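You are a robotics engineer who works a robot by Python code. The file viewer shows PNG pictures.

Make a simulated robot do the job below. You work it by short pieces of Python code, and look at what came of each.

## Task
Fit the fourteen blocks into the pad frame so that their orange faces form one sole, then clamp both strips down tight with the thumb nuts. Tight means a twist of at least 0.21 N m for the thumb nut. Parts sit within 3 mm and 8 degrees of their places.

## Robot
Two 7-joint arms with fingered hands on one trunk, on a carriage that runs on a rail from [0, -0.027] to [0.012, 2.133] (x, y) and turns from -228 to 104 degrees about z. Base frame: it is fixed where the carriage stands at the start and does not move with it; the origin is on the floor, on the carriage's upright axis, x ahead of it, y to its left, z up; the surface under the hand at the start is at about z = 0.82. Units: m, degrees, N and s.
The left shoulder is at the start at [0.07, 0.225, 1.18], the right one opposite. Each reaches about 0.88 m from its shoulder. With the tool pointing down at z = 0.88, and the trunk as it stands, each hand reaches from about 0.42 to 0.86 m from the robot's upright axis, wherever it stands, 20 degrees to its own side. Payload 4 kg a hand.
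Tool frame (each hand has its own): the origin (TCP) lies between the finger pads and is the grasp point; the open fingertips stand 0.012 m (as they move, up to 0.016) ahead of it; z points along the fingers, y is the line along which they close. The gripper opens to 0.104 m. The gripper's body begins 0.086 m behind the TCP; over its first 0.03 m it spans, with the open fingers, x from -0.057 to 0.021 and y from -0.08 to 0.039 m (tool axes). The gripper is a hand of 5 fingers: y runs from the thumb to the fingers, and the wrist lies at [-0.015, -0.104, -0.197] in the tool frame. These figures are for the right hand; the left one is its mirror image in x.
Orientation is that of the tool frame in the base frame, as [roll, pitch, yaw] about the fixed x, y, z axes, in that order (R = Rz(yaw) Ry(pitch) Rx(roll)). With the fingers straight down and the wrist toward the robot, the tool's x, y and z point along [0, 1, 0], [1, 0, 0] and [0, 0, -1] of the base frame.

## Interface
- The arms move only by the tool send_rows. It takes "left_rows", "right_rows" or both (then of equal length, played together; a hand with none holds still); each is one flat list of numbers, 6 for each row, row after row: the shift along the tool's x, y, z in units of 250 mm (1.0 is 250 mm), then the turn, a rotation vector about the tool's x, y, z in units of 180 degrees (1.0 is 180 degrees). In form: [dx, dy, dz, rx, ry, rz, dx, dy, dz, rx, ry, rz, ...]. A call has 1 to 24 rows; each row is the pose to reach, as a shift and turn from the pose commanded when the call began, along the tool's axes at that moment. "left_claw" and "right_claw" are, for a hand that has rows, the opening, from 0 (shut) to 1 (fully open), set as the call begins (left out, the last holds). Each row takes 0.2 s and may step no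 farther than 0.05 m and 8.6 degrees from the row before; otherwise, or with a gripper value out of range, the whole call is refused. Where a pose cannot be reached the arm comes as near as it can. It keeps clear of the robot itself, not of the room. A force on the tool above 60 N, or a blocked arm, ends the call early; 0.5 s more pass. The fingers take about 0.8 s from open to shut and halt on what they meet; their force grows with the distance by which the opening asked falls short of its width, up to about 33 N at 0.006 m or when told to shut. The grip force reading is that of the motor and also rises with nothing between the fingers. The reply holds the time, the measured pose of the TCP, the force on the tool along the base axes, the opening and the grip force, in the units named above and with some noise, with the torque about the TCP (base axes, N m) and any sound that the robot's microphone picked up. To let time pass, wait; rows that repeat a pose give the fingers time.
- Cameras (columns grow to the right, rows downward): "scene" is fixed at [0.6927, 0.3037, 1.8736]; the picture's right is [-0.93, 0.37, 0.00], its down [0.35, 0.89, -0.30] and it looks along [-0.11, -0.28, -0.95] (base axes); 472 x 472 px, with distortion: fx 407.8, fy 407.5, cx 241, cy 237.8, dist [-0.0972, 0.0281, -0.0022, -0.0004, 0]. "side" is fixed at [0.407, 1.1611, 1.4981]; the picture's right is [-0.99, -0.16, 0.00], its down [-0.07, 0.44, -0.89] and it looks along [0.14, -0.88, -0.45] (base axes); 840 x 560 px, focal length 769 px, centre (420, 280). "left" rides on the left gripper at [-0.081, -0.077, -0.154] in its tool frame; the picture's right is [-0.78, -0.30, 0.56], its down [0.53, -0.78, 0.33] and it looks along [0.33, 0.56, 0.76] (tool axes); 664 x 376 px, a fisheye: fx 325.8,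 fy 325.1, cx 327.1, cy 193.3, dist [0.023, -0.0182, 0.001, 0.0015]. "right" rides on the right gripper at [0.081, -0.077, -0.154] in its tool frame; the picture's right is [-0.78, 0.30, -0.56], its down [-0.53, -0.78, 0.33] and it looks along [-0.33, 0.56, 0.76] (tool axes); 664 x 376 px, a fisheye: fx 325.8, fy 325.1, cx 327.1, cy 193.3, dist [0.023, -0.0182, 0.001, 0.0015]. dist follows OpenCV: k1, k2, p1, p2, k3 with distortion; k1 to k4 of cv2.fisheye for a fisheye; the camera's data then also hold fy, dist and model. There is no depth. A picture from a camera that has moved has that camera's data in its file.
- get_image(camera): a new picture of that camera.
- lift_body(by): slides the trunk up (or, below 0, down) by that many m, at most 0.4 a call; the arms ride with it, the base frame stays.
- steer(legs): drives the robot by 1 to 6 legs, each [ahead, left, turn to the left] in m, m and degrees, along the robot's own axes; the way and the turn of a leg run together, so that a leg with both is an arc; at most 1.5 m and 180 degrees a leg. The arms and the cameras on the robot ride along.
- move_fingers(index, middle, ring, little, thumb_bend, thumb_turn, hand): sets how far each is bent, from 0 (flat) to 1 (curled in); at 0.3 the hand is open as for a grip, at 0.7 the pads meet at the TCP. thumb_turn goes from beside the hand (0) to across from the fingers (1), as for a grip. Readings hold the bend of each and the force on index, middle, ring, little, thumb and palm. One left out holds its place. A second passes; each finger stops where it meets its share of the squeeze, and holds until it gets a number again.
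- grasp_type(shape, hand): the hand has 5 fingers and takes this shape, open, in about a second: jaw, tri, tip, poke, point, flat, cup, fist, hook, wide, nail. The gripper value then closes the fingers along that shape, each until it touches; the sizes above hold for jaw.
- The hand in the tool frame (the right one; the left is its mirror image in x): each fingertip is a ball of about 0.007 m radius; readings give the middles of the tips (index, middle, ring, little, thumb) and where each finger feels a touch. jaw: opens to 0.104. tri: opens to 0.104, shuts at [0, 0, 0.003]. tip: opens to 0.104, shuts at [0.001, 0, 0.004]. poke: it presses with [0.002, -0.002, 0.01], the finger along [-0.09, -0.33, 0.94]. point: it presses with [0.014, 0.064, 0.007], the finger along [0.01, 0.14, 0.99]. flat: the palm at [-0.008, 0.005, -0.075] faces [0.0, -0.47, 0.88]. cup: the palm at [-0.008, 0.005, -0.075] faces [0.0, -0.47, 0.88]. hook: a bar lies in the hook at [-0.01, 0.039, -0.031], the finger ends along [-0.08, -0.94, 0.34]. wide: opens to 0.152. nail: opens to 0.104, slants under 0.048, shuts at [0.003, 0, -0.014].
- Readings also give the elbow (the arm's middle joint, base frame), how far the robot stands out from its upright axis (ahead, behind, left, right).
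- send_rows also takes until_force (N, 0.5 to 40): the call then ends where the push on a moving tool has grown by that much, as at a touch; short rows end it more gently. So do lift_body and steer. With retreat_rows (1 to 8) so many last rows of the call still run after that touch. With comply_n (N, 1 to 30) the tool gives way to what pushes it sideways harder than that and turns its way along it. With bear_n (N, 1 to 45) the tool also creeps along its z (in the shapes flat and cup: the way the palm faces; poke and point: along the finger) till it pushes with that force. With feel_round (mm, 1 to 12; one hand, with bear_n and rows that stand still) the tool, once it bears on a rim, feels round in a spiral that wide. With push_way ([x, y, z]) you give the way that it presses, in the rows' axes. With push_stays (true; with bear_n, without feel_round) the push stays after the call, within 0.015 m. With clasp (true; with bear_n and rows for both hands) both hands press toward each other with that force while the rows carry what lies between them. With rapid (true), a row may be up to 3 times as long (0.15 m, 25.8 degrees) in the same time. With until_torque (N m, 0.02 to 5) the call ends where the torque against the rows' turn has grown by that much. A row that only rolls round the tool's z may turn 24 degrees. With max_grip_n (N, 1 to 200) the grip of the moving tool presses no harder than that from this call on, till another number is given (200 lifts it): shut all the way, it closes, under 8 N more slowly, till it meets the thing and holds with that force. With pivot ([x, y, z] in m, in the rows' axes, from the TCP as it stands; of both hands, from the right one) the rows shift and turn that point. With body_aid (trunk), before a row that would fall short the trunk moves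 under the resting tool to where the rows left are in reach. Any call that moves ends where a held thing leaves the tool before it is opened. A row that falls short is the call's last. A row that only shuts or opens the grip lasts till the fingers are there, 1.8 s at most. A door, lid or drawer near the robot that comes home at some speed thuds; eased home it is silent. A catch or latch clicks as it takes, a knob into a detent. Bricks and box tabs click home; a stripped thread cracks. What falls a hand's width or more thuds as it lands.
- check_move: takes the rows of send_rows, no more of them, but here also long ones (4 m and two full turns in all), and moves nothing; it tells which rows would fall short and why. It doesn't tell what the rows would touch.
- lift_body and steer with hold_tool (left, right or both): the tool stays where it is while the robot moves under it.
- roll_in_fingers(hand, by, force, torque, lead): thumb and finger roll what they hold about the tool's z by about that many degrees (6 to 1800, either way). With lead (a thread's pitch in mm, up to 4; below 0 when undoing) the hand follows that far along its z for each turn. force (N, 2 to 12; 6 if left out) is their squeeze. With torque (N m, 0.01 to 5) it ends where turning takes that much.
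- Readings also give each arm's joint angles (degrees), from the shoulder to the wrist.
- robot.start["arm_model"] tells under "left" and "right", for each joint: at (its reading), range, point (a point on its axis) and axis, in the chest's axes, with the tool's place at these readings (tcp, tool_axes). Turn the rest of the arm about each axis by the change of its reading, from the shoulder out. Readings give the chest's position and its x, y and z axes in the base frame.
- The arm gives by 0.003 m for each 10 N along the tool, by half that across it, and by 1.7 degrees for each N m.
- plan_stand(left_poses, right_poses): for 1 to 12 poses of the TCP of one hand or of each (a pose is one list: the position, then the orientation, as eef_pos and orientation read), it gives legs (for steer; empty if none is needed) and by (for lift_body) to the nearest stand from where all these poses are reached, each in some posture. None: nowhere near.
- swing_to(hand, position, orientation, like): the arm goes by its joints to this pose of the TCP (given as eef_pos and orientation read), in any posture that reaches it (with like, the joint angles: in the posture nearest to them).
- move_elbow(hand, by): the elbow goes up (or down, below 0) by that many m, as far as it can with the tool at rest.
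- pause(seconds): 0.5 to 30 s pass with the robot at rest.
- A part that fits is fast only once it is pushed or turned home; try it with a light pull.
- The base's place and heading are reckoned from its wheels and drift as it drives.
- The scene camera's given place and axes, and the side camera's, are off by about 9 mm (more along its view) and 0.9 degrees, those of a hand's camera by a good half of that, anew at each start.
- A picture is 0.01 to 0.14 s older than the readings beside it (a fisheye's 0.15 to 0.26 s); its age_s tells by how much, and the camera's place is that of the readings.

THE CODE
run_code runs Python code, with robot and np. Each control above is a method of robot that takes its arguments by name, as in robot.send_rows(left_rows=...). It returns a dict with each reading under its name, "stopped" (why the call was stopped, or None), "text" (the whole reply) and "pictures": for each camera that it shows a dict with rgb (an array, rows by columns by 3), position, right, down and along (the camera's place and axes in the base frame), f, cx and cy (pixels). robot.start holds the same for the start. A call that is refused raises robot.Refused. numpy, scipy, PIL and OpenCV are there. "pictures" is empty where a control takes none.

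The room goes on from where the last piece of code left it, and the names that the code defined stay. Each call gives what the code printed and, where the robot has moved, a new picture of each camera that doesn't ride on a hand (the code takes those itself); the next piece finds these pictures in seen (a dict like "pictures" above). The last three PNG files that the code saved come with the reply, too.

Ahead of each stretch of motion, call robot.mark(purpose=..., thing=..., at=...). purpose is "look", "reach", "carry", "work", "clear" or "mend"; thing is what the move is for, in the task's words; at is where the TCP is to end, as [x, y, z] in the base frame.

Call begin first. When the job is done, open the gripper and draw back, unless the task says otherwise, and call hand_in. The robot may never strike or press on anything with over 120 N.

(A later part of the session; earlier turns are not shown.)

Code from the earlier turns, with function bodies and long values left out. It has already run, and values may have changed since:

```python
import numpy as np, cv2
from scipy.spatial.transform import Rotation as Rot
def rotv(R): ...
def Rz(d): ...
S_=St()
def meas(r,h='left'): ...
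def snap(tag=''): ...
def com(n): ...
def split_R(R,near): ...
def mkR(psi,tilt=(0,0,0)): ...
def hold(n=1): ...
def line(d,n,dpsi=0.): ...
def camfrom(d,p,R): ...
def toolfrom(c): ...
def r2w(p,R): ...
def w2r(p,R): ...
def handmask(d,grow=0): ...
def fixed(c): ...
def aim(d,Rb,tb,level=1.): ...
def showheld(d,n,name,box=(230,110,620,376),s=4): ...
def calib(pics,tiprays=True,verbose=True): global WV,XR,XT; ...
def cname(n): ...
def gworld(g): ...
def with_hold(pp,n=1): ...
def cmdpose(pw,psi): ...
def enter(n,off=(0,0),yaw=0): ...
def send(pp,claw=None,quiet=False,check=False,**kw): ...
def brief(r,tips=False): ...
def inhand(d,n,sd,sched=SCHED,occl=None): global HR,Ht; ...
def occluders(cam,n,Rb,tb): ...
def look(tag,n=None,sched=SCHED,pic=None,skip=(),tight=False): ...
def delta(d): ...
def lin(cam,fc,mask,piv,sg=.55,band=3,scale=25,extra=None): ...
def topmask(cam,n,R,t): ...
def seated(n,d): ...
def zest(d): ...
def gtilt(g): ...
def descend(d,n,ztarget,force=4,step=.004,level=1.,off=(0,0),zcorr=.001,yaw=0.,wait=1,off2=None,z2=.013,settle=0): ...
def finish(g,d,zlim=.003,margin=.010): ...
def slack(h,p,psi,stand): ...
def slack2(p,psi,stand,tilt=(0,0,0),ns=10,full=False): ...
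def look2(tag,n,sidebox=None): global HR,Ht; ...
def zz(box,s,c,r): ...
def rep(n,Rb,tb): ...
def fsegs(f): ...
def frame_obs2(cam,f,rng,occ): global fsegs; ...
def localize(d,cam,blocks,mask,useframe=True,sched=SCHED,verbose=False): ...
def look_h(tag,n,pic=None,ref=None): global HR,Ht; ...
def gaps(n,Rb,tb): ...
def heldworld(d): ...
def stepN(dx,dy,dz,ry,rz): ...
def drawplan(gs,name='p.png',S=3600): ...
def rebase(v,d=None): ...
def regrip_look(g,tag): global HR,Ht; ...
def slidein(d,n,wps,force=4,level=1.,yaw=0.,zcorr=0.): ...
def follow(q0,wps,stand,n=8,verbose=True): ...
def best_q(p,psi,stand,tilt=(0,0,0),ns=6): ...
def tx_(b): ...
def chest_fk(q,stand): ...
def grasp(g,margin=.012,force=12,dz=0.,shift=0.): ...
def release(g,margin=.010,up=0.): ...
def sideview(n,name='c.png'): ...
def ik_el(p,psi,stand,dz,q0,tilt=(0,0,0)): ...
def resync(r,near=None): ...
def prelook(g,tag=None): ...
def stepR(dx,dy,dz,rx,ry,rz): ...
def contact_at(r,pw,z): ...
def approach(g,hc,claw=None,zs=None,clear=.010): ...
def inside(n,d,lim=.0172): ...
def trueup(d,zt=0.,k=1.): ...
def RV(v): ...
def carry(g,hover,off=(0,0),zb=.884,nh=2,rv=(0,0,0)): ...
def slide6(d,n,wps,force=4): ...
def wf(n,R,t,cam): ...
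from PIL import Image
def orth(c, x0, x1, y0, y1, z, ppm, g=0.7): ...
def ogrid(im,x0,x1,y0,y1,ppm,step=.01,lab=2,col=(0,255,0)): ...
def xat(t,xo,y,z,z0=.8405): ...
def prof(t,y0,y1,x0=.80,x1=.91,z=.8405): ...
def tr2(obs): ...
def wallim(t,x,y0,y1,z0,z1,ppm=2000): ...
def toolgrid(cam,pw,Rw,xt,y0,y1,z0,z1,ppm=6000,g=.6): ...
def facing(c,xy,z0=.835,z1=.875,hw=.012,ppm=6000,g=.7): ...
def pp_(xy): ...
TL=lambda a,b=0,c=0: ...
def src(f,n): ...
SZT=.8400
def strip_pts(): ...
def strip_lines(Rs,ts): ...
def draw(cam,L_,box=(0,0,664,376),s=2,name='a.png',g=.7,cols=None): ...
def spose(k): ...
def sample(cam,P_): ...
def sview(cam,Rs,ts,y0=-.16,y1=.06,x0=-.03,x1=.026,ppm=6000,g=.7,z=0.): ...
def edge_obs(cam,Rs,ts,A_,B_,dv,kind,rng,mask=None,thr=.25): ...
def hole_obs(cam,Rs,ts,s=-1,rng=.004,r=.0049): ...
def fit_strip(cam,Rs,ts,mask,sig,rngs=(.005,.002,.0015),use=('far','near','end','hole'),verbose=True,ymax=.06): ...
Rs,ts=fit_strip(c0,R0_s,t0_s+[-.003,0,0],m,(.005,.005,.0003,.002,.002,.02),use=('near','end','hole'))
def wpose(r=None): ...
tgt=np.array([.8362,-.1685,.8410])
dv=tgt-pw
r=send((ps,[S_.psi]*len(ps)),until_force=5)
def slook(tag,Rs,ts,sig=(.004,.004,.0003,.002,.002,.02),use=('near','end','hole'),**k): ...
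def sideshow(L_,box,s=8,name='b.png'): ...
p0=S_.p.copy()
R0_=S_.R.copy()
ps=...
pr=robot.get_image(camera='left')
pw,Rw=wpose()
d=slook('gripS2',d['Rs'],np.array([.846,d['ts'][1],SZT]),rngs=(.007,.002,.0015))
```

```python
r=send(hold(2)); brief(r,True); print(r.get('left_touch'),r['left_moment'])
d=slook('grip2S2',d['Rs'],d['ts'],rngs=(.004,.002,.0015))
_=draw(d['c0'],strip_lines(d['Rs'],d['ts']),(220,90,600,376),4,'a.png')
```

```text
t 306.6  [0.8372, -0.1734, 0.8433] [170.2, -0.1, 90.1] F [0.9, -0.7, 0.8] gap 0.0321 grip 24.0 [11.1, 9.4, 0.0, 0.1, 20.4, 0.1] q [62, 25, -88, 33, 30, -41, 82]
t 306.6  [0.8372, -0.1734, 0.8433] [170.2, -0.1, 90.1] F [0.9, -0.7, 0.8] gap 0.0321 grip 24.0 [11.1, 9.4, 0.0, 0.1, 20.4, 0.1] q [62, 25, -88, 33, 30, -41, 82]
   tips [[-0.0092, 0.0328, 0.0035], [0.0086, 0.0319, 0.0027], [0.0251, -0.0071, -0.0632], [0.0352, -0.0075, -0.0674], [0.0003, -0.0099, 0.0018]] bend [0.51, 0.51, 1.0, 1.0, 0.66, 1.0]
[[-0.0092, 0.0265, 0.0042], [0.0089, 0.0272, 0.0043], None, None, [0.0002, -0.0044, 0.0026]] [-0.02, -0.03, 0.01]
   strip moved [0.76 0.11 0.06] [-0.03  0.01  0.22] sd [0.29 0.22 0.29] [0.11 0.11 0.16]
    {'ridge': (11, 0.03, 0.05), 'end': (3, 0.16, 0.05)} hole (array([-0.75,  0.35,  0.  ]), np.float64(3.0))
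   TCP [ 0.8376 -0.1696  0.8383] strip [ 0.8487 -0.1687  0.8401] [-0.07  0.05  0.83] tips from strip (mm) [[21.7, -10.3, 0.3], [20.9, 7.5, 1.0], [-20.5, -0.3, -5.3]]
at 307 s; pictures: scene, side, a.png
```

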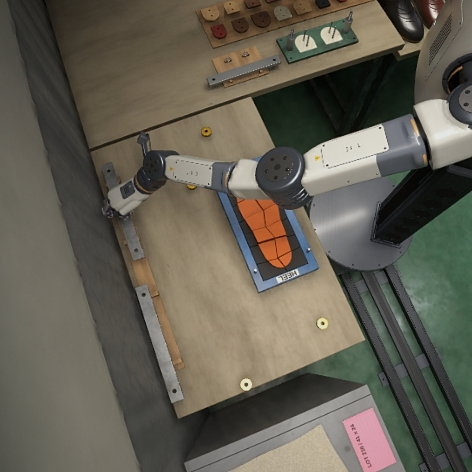

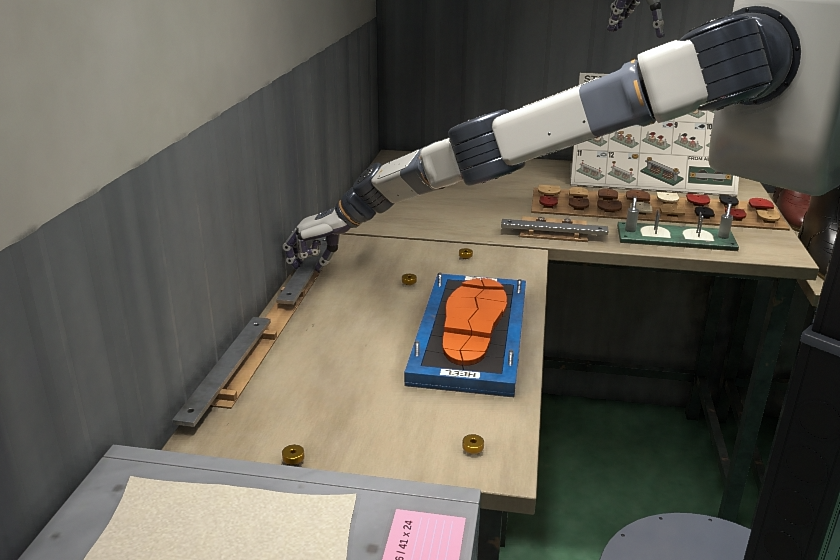

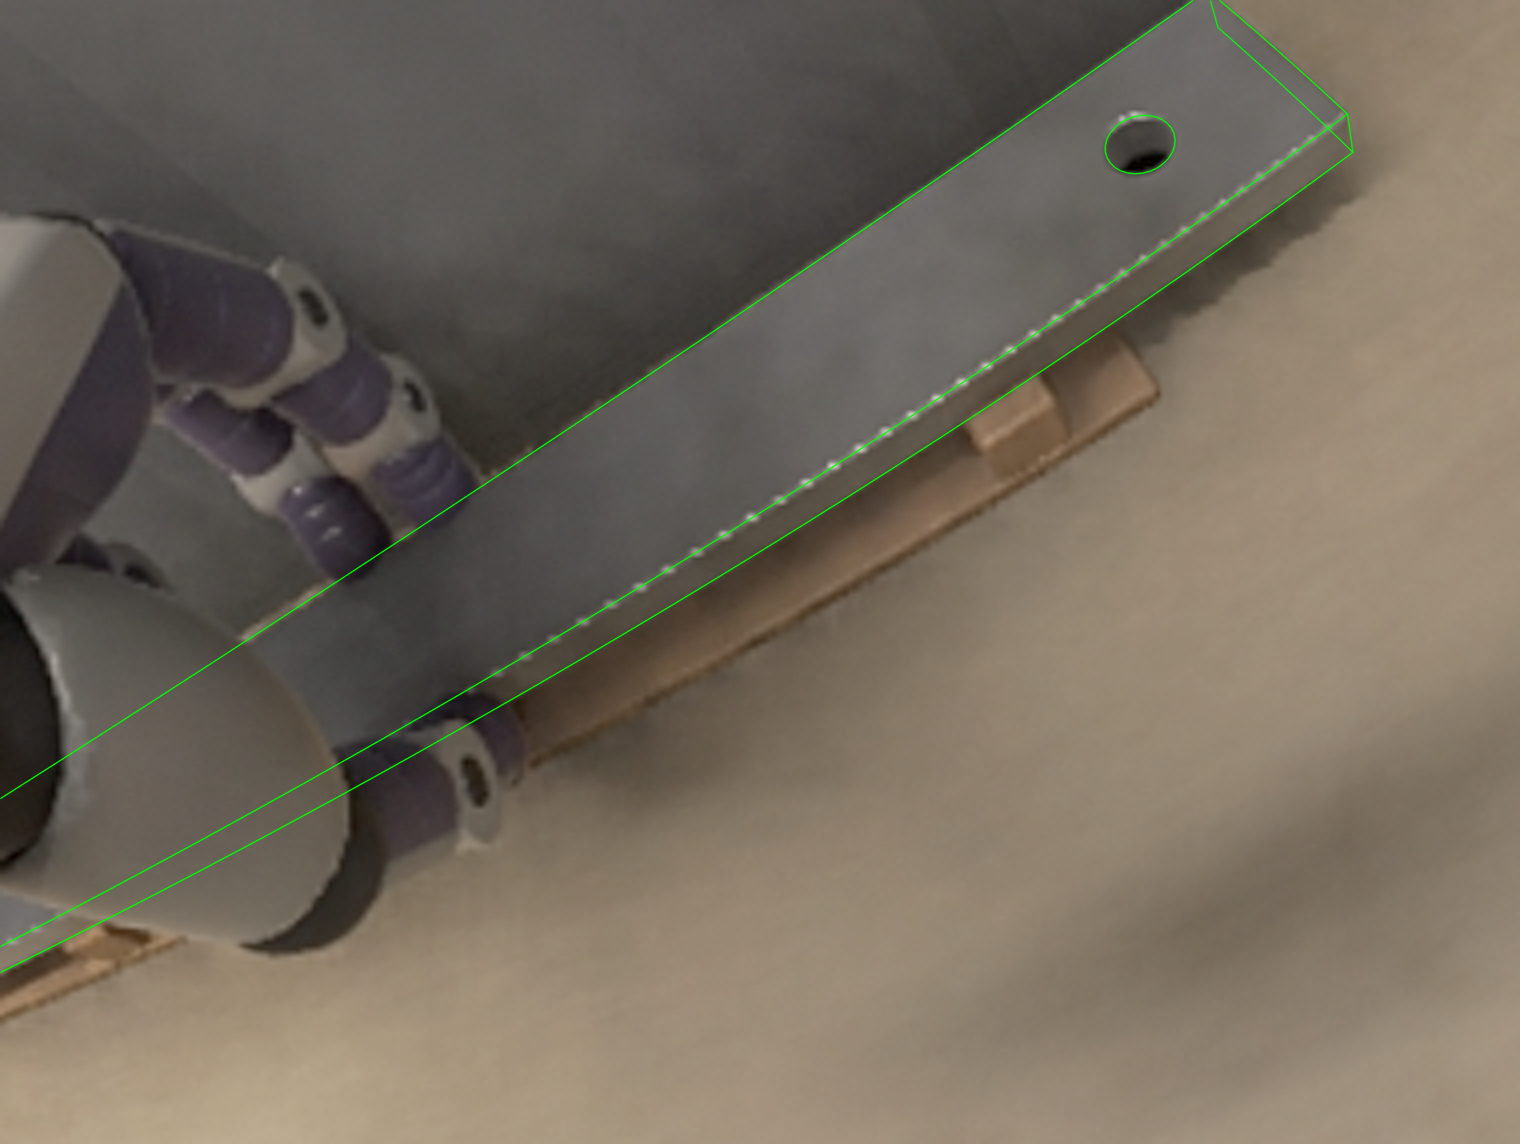

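```python
pw,Rw=wpose(); SR=Rw.T@d['Rs']; St=Rw.T@(d['ts']-pw); SR0,St0=SR.copy(),St.copy()
robot.mark(purpose='carry',thing='the first strip',at=[.421,-.002,.87])
p0=S_.p.copy(); ps=[(p0+np.array([-a,0,b])/1000,S_.R.copy()) for a,b in [(0,2),(.5,6),(2,12),(6,20),(12,27),(17,31),(19,32),(19,32),(19,32)]]
r=send((ps,[S_.psi]*len(ps))); brief(r,True); print(r.get('left_touch'),r['left_moment'])
def inhand_s(d,sig=(.001,.001,.0006,.04,.04,.02),rngs=(.004,.002,.0015),use=('far','near','end','hole')):
    global SR,St
    pw,Rw=toolfrom(d['loc']) if 'loc' in d else wpose(d['r']); c=d.get('loc') or camfrom(d,pw,Rw); d['c0']=c; d['m']=handmask(d,3)
    Rs,ts=fit_strip(c,Rw@SR,pw+Rw@St,d['m'],sig,rngs=rngs,use=use); d['Rs'],d['ts']=Rs,ts; SR,St=Rw.T@Rs,Rw.T@(ts-pw)
    print('   strip',ts.round(4),np.degrees(rotv(Rs)).round(2),'since the grip',(SR0.T@(St-St0)*1000).round(1),np.degrees(rotv(SR0.T@SR)).round(2))
d=snap('upS2'); inhand_s(d)
_=draw(d['c0'],strip_lines(d['Rs'],d['ts']),(220,60,620,376),4,'a.png')
_=sideshow(strip_lines(d['Rs'],d['ts']+[.005,0,0]),(275,180,385,300))
```

```text
t 308.7 STOP stopped in row 9 (left hand): the held thing left the tool; the comman [0.8199, -0.1722, 0.8754] [170.2, -0.1, 90.1] F [0.3, 0.5, -0.4] gap 0.0082 grip 0.0 [0.0, 0.0, 0.0, 0.0, 0.0, 0.0] q [64, 32, -87, 50, 28, -51, 86]
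t 308.7 STOP stopped in row 9 (left hand): the held thing left the tool; the comman [0.8199, -0.1722, 0.8754] [170.2, -0.1, 90.1] F [0.3, 0.5, -0.4] gap 0.0082 grip 0.0 [0.0, 0.0, 0.0, 0.0, 0.0, 0.0] q [64, 32, -87, 50, 28, -51, 86]
   tips [[-0.0086, 0.0187, 0.004], [0.0089, 0.0169, 0.004], [0.0249, -0.0067, -0.0562], [0.036, -0.008, -0.0613], [-0.0001, -0.0052, 0.0025]] bend [0.6, 0.62, 0.95, 0.97, 0.7, 1.0]
None [-0.02, 0.01, 0.03]
   strip moved [-1.78  0.72 -0.68] [-0.72  6.89  0.51] sd [0.55 0.76 0.54] [0.58 0.83 0.59]
    {'far': (8, -0.18, 0.34), 'ridge': (1, 0.02, 0.0), 'end': (1, 0.08, 0.0)} hole (array([1.45, 1.45, 0.  ]), np.float64(1.1))
   strip [ 0.8296 -0.1668  0.8715] [-0.84  6.93  1.34] since the grip [-1.8  0.7 -0.7] [-0.72  6.89  0.51]
at 309 s; pictures: scene, side, a.png, b.png
```

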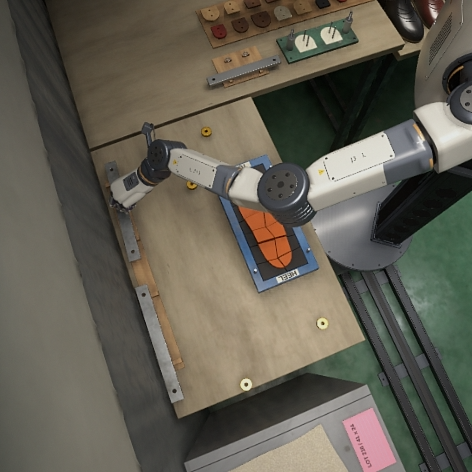

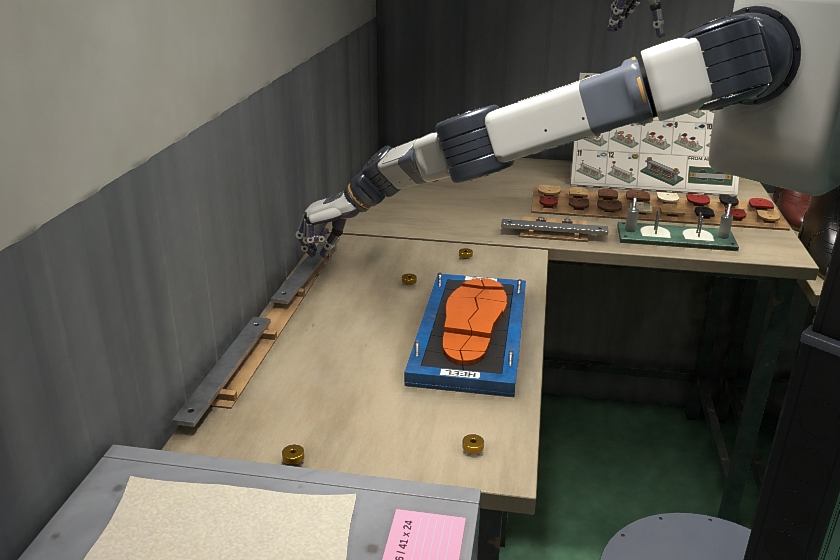

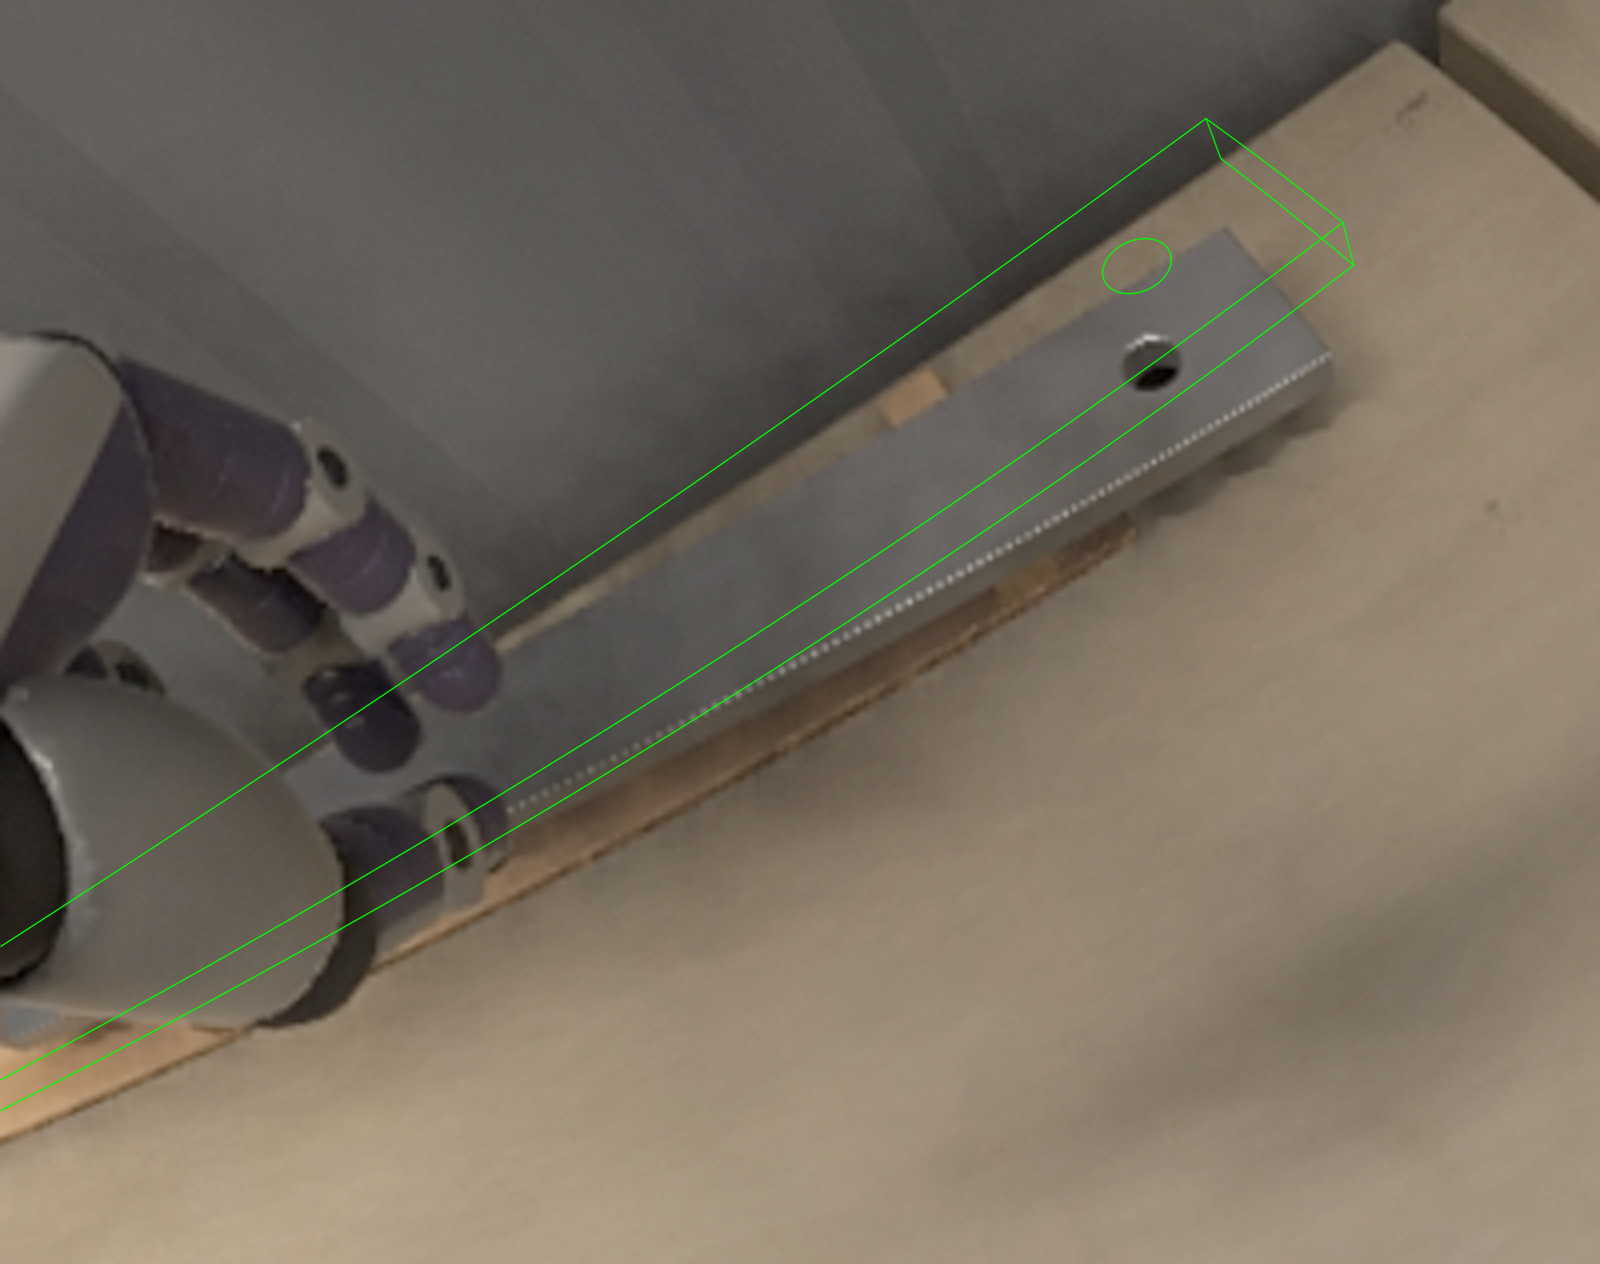

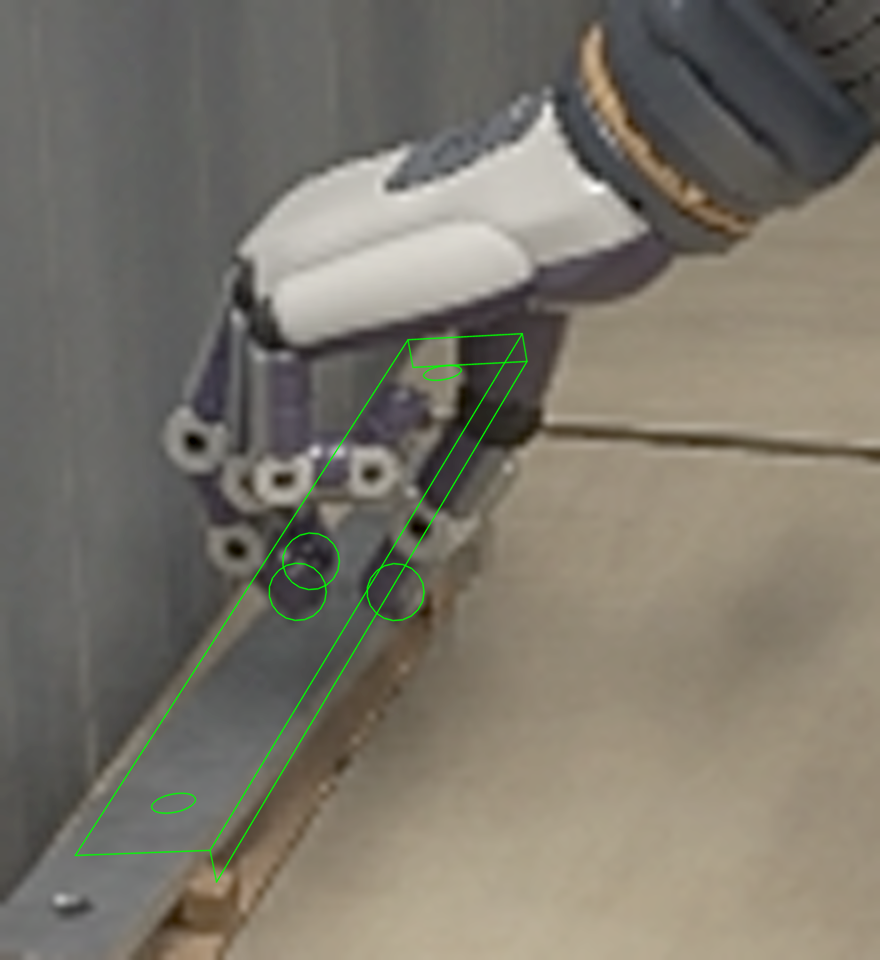

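```python
print(S_.r['text'][-400:])
d=snap('slipS2'); pw,Rw=wpose(); c=camfrom(d,pw,Rw); d['c0']=c
Image.fromarray(ogrid(orth(c,.80,.91,-.34,.01,.840,4000),.80,.91,-.34,.01,4000)).save('a.png')
sc=fixed('side'); sn=fixed('scene')
Image.fromarray(np.vstack([ogrid(orth(k,.80,.91,-.34,.38,.840,2000),.80,.91,-.34,.38,2000) for k in (sc,sn)])).save('b.png')
```

```text
urn about the tool's z of: [40.0, -40.0]
trunk travel left (down, up): [-0.808, 0.132]
robot x, y, heading: [-0.0037, -0.0226, -37.7]
stands out: [0.781, 1.546, 1.964, 0.599]
chest position: [0.0, -0.0256, 1.3124]
chest axes: [[0.7905, -0.6124, 0.0], [0.6124, 0.7905, 0.0001], [0.0, -0.0001, 1.0]]
stopped in row 9 (left hand): the held thing left the tool; the commanded pose is now the measured one
at 309 s; pictures: a.png, b.png
```

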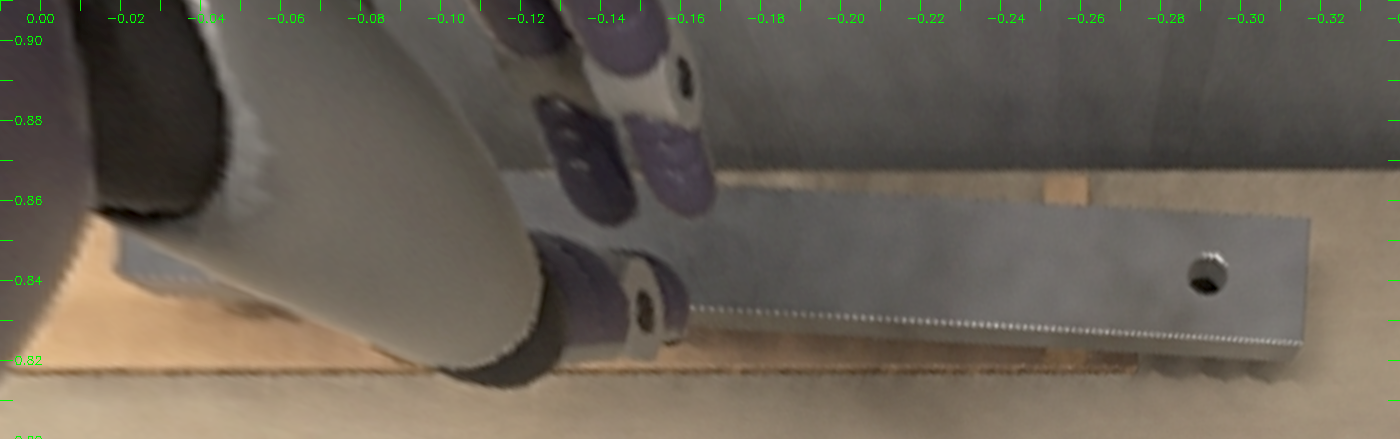

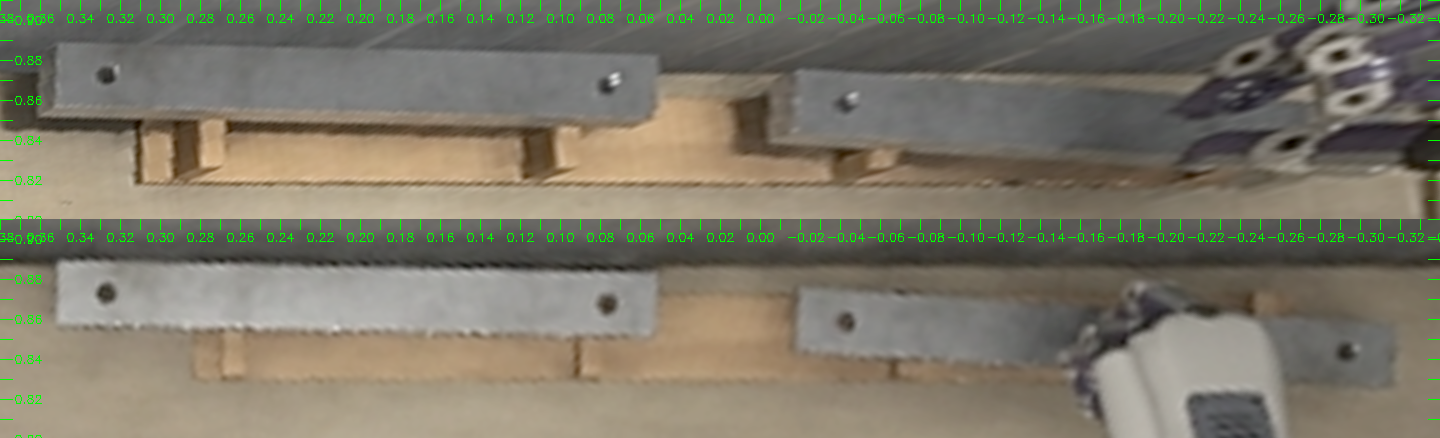

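```python
ZC=.0019
def wpose(r=None):
    pm,Rm=meas(r or S_.r); return r2w(pm+[0,0,ZC-.0011],Rm)
d=slook('slip2S2',Rz(-3.4),np.array([.8495,-.167,SZT]),use=('near','end','hole','far'))
Image.fromarray(sview(d['c0'],d['Rs'],d['ts'])).save('a.png')
print(S_.p,meas(S_.r)[0],S_.off,split_R(S_.R,S_.psi))
```

```text
strip moved [ 0.27 -0.95  0.2 ] [-0.05 -0.05  0.03] sd [0.24 0.2  0.28] [0.11 0.11 0.12]
    {'far': (11, 0.11, 0.1), 'ridge': (12, -0.05, 0.04), 'end': (3, 0.09, 0.08)} hole (array([-0.85,  0.55,  0.  ]), np.float64(3.0))
   TCP [ 0.8203 -0.1684  0.8723] strip [ 0.8497 -0.168   0.8402] [-0.05 -0.05 -3.37] tips from strip (mm) [[-9.7, -9.6, 31.3], [-12.6, 7.8, 31.0], [-34.0, -2.5, 28.8]]
[ 0.8174 -0.1716  0.8731] [ 0.8199 -0.1722  0.8754] [ 0.0025 -0.0006  0.0023] (np.float64(0.08272701001718019), array([-0.171 ,  0.0018, -0.0002]))
at 309 s; pictures: a.png
```

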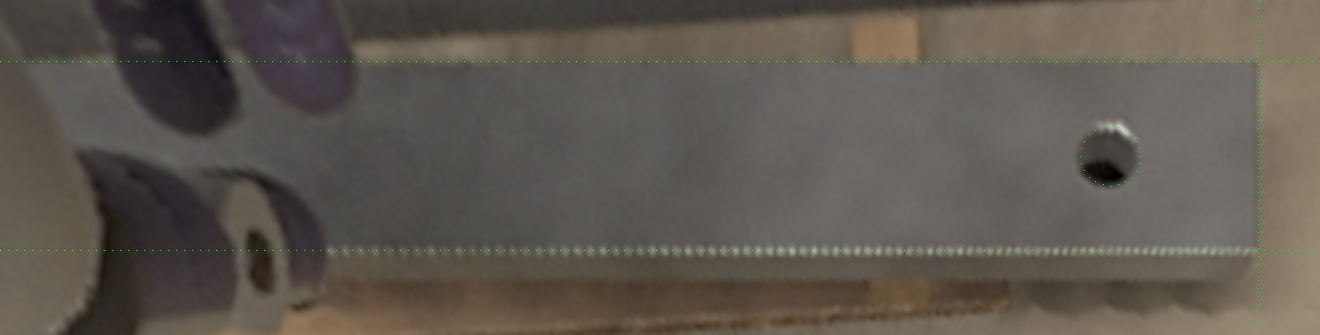

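```python
Rs,ts=d['Rs'],d['ts']; pw,Rw=wpose()
tgt=ts+Rs@np.array([-.0132,0,-.0033]); print(tgt)
robot.mark(purpose='mend',thing='the first strip',at=[float(x) for x in w2r(tgt,Rw)[0]])
dv=tgt-pw; p0=S_.p.copy(); psi0,t0=split_R(S_.R,S_.psi); t1=np.array(TL(-7)); psi1=-3.4
ps=[];pz=[]
for a,b,c_ in [(.1,.02,.15),(.3,.08,.4),(.6,.2,.7),(.85,.38,.9),(1,.58,1),(1,.76,1),(1,.9,1),(1,1,1),(1,1,1),(1,1,1)]:
    ps.append((p0+dv*np.array([a,a,b]),mkR(psi0+(psi1-psi0)*c_,t0+(t1-t0)*c_))); pz.append(psi0+(psi1-psi0)*c_)
r=send((ps,pz),claw=.060/.104,until_force=5); brief(r,True)
d=slook('in2S2',Rs,ts,use=('near','end','hole','far'))
_=sideshow(strip_lines(d['Rs'],d['ts']+[.0025,0,0]),(265,195,375,315))
```

```text
[ 0.8365 -0.1672  0.8369]
t 311.3  [0.8352, -0.1713, 0.8405] [172.9, -0.2, 86.7] F [0.3, 0.1, -0.3] gap 0.0599 grip 0.1 [0.0, 0.0, 0.0, 0.0, 0.1, 0.0] q [62, 25, -86, 32, 35, -39, 74]
t 311.3  [0.8352, -0.1713, 0.8405] [172.9, -0.2, 86.7] F [0.3, 0.1, -0.3] gap 0.0599 grip 0.1 [0.0, 0.0, 0.0, 0.0, 0.1, 0.0] q [62, 25, -86, 32, 35, -39, 74]
   tips [[-0.0094, 0.0367, 0.0045], [0.0088, 0.0376, 0.0034], [0.0249, -0.0067, -0.0562], [0.036, -0.008, -0.0613], [0.0003, -0.037, 0.0032]] bend [0.47, 0.47, 0.95, 0.96, 0.47, 1.0]
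   strip moved [-1.01 -0.18  0.04] [-0.03  0.   -0.06] sd [0.23 0.22 0.27] [0.11 0.11 0.12]
    {'far': (10, 0.01, 0.1), 'ridge': (13, 0.01, 0.11), 'end': (3, 0.1, 0.0)} hole (array([-0.55,  0.45,  0.  ]), np.float64(3.0))
   TCP [ 0.8356 -0.1675  0.8374] strip [ 0.8487 -0.1681  0.8402] [-0.08 -0.04 -3.43] tips from strip (mm) [[23.9, -9.5, -2.9], [24.6, 8.7, -1.6], [-49.5, 0.1, -10.6]]
at 311 s; pictures: scene, side, b.png
```

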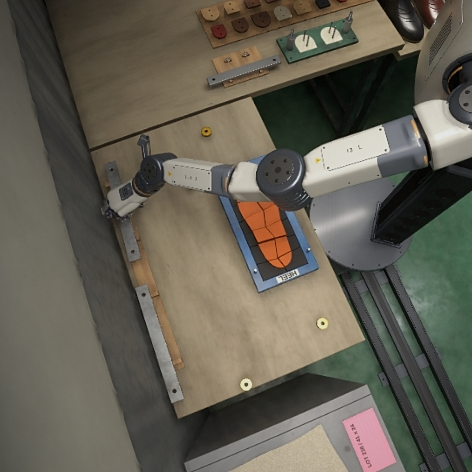

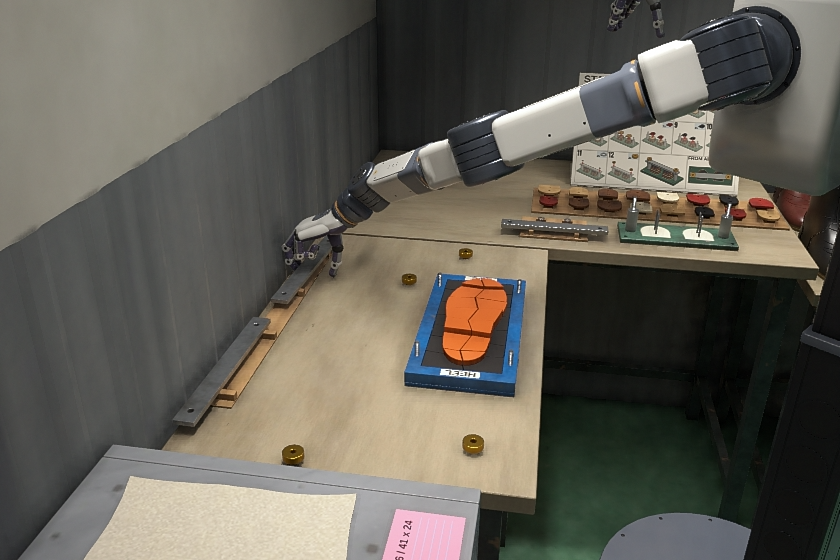

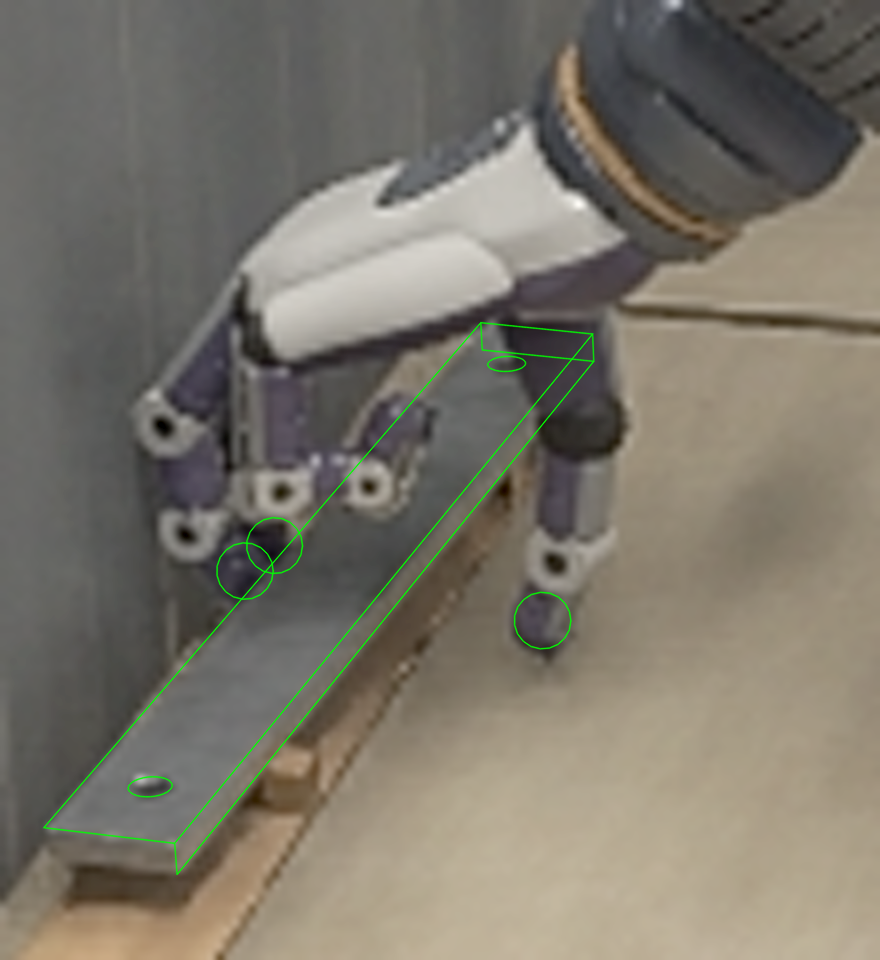

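```python
pp=line([0,0,-.001],1); pp=with_hold(pp,12)
r=send(pp,claw=0,max_grip_n=28); brief(r,True); print(r.get('left_touch'),r['left_moment'])
d=slook('grip3S2',d['Rs'],d['ts'],use=('near','end','hole','far'))
def touchdirs(r):
    pw,Rw=wpose(r); T_=np.array(r['left_fingertips'])
    for i,t in enumerate(r.get('left_touch') or []):
        if t is not None:
            v=Rw@(np.array(t)-T_[i]); print('   finger',i,'touch from ball centre (world mm)',(v*1000).round(1),'elev',np.degrees(np.arcsin(v[2]/np.linalg.norm(v))).round())
touchdirs(r)
_=draw(d['c0'],strip_lines(d['Rs'],d['ts']),(220,90,600,376),4,'a.png')
```

```text
t 315.2  [0.8358, -0.1712, 0.839] [172.9, -0.3, 86.7] F [1.0, 0.2, -0.2] gap 0.0118 grip 27.1 [7.9, 0.1, 3.9, 0.0, 5.3, 0.0] q [62, 25, -86, 32, 35, -39, 73]
t 315.2  [0.8358, -0.1712, 0.839] [172.9, -0.3, 86.7] F [1.0, 0.2, -0.2] gap 0.0118 grip 27.1 [7.9, 0.1, 3.9, 0.0, 5.3, 0.0] q [62, 25, -86, 32, 35, -39, 73]
   tips [[-0.0079, 0.0157, 0.0026], [0.0089, 0.013, 0.0004], [0.025, -0.0043, -0.0648], [0.0369, -0.0057, -0.0712], [-0.0021, 0.0107, -0.0038]] bend [0.64, 0.68, 1.0, 1.0, 0.78, 1.0]
[[-0.0094, 0.0216, -0.0132], None, [0.0271, -0.0014, -0.0397], None, [-0.0009, 0.0, -0.0313]] [0.04, 0.04, -0.02]
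   strip moved [-2.11  2.89  0.12] [-0.06 -0.02  2.15] sd [0.67 0.31 0.29] [0.11 0.11 0.29]
    {'far': (5, 0.17, 0.62), 'ridge': (5, -0.65, 0.61), 'end': (2, 0.53, 0.44)} hole (array([-0.25,  1.35,  0.  ]), np.float64(0.9))
   TCP [ 0.8362 -0.1674  0.8359] strip [ 0.8468 -0.1651  0.8404] [-0.14 -0.06 -1.28] tips from strip (mm) [[5.1, -11.0, -5.2], [2.7, 5.9, -3.2], [-0.5, -5.0, 0.6]]
   finger 0 touch from ball centre (world mm) [ 3.8 -1.8 16.4] elev 76.0
   finger 2 touch from ball centre (world mm) [  6.1   1.9 -24.5] elev -75.0
   finger 4 touch from ball centre (world mm) [-13.9   1.9  26. ] elev 62.0
at 315 s; pictures: scene, side, a.png
```

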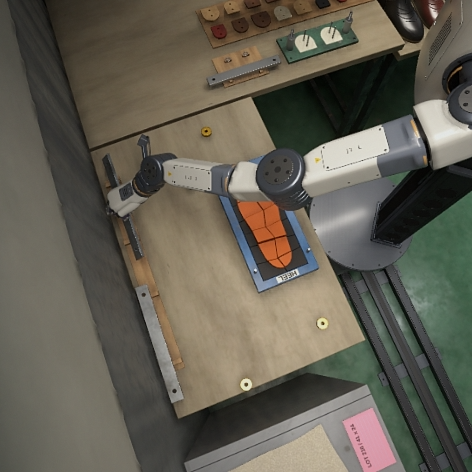

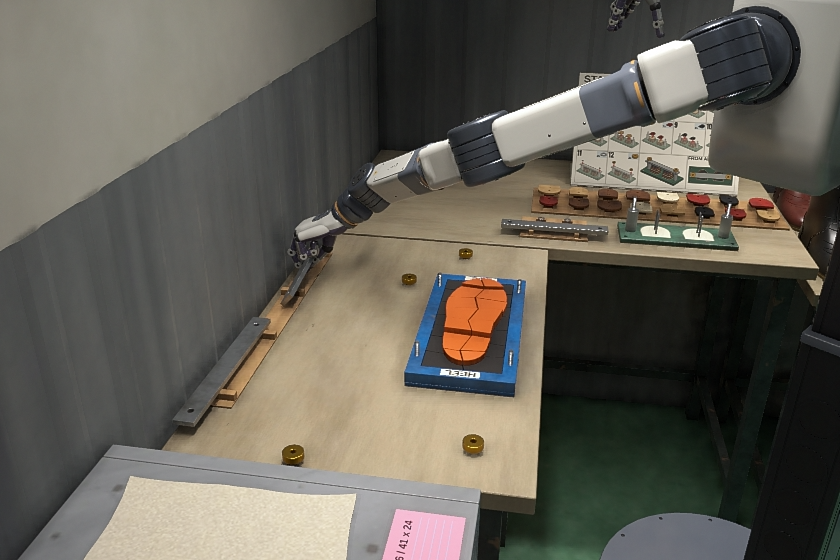

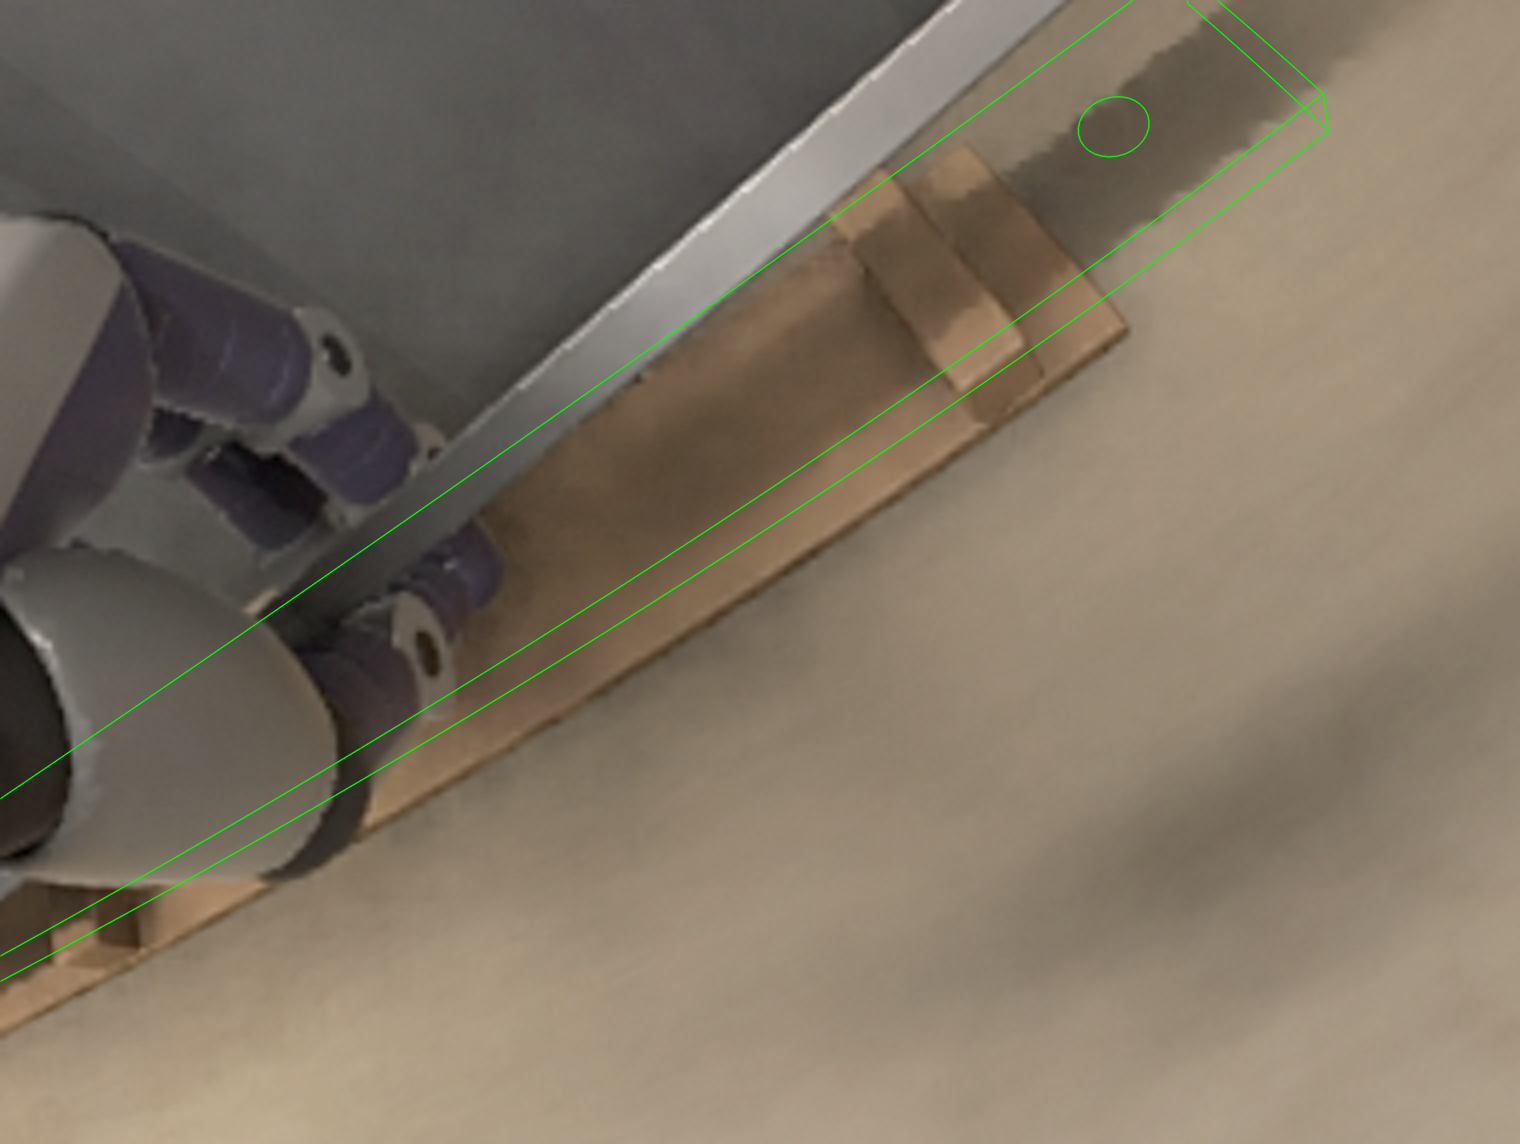

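```python
sc=fixed('side'); sn=fixed('scene')
a=draw(sc,[],(265,195,375,315),8,None); b=draw(sn,[],(85,135,185,275),7,None)
H_=max(a.shape[0],b.shape[0]); pad=lambda i:np.pad(i,((0,H_-i.shape[0]),(0,0),(0,0)))
Image.fromarray(np.hstack([pad(a),pad(b)])).save('b.png')
d=snap('rollS2'); pw,Rw=wpose(); d['c0']=camfrom(d,pw,Rw)
_=draw(d['c0'],[],(0,0,664,376),2,'a.png')
pr=robot.get_image(camera='right'); Image.fromarray(pr['pictures']['right']['rgb']).resize((1328,752),Image.BICUBIC).save('c.png')
print(S_.r['text'])
```

```text
clock: 315.2
left_eef_pos: [0.8358, -0.1712, 0.839]
left_orientation: [172.9, -0.3, 86.7]
left_contact_force: [1.0, 0.2, -0.2]
left_mean force: [0.23, -0.17, 0.05]
left_moment: [0.04, 0.04, -0.02]
left_finger_gap: 0.0118
left_grasp_force: 27.1
left_shape: tri
left_bend: [0.64, 0.68, 1.0, 1.0, 0.78, 1.0]
left_finger forces: [7.9, 0.1, 3.9, 0.0, 5.3, 0.0]
left_fingertips: [[-0.0079, 0.0157, 0.0026], [0.0089, 0.013, 0.0004], [0.025, -0.0043, -0.0648], [0.0369, -0.0057, -0.0712], [-0.0021, 0.0107, -0.0038]]
left_touch: [[-0.0094, 0.0216, -0.0132], -, [0.0271, -0.0014, -0.0397], -, [-0.0009, 0.0, -0.0313]]
left_joint angles: [61.6, 25.1, -85.6, 31.7, 34.8, -38.9, 73.4]
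left_elbow: [0.4902, 0.0398, 1.1674]
right_eef_pos: [0.2317, -0.6048, 1.2493]
right_orientation: [180.0, 0.0, 52.1]
right_contact_force: [-0.1, 0.6, -0.6]
right_mean force: [0.05, -0.03, -0.08]
right_moment: [0.0, 0.01, -0.02]
right_finger_gap: 0.1036
right_grasp_force: 0.0
right_shape: jaw
right_bend: [0.3, 0.3, 0.3, 0.3, 0.3, 0.97]
right_finger forces: [0.0, 0.1, 0.0, 0.1, 0.0, 0.0]
right_fingertips: [[0.0058, 0.0578, 0.0029], [-0.011, 0.0593, 0.0034], [-0.0277, 0.0584, -0.0003], [-0.043, 0.0568, -0.0192], [0.0003, -0.0588, 0.0022]]
right_joint angles: [72.6, 62.2, -43.2, 112.2, -112.2, 94.6, -140.9]
right_elbow: [-0.1327, -0.578, 1.2774]
left joints allow a turn about the tool's z of: [20.0, -20.0]
trunk travel left (down, up): [-0.808, 0.132]
robot x, y, heading: [-0.0037, -0.0226, -37.7]
stands out: [0.795, 1.546, 1.964, 0.598]
chest position: [0.0004, -0.0255, 1.3124]
chest axes: [[0.7905, -0.6124, -0.0003], [0.6124, 0.7905, -0.0002], [0.0003, -0.0001, 1.0]]
at 315 s; pictures: b.png, a.png, c.png
```

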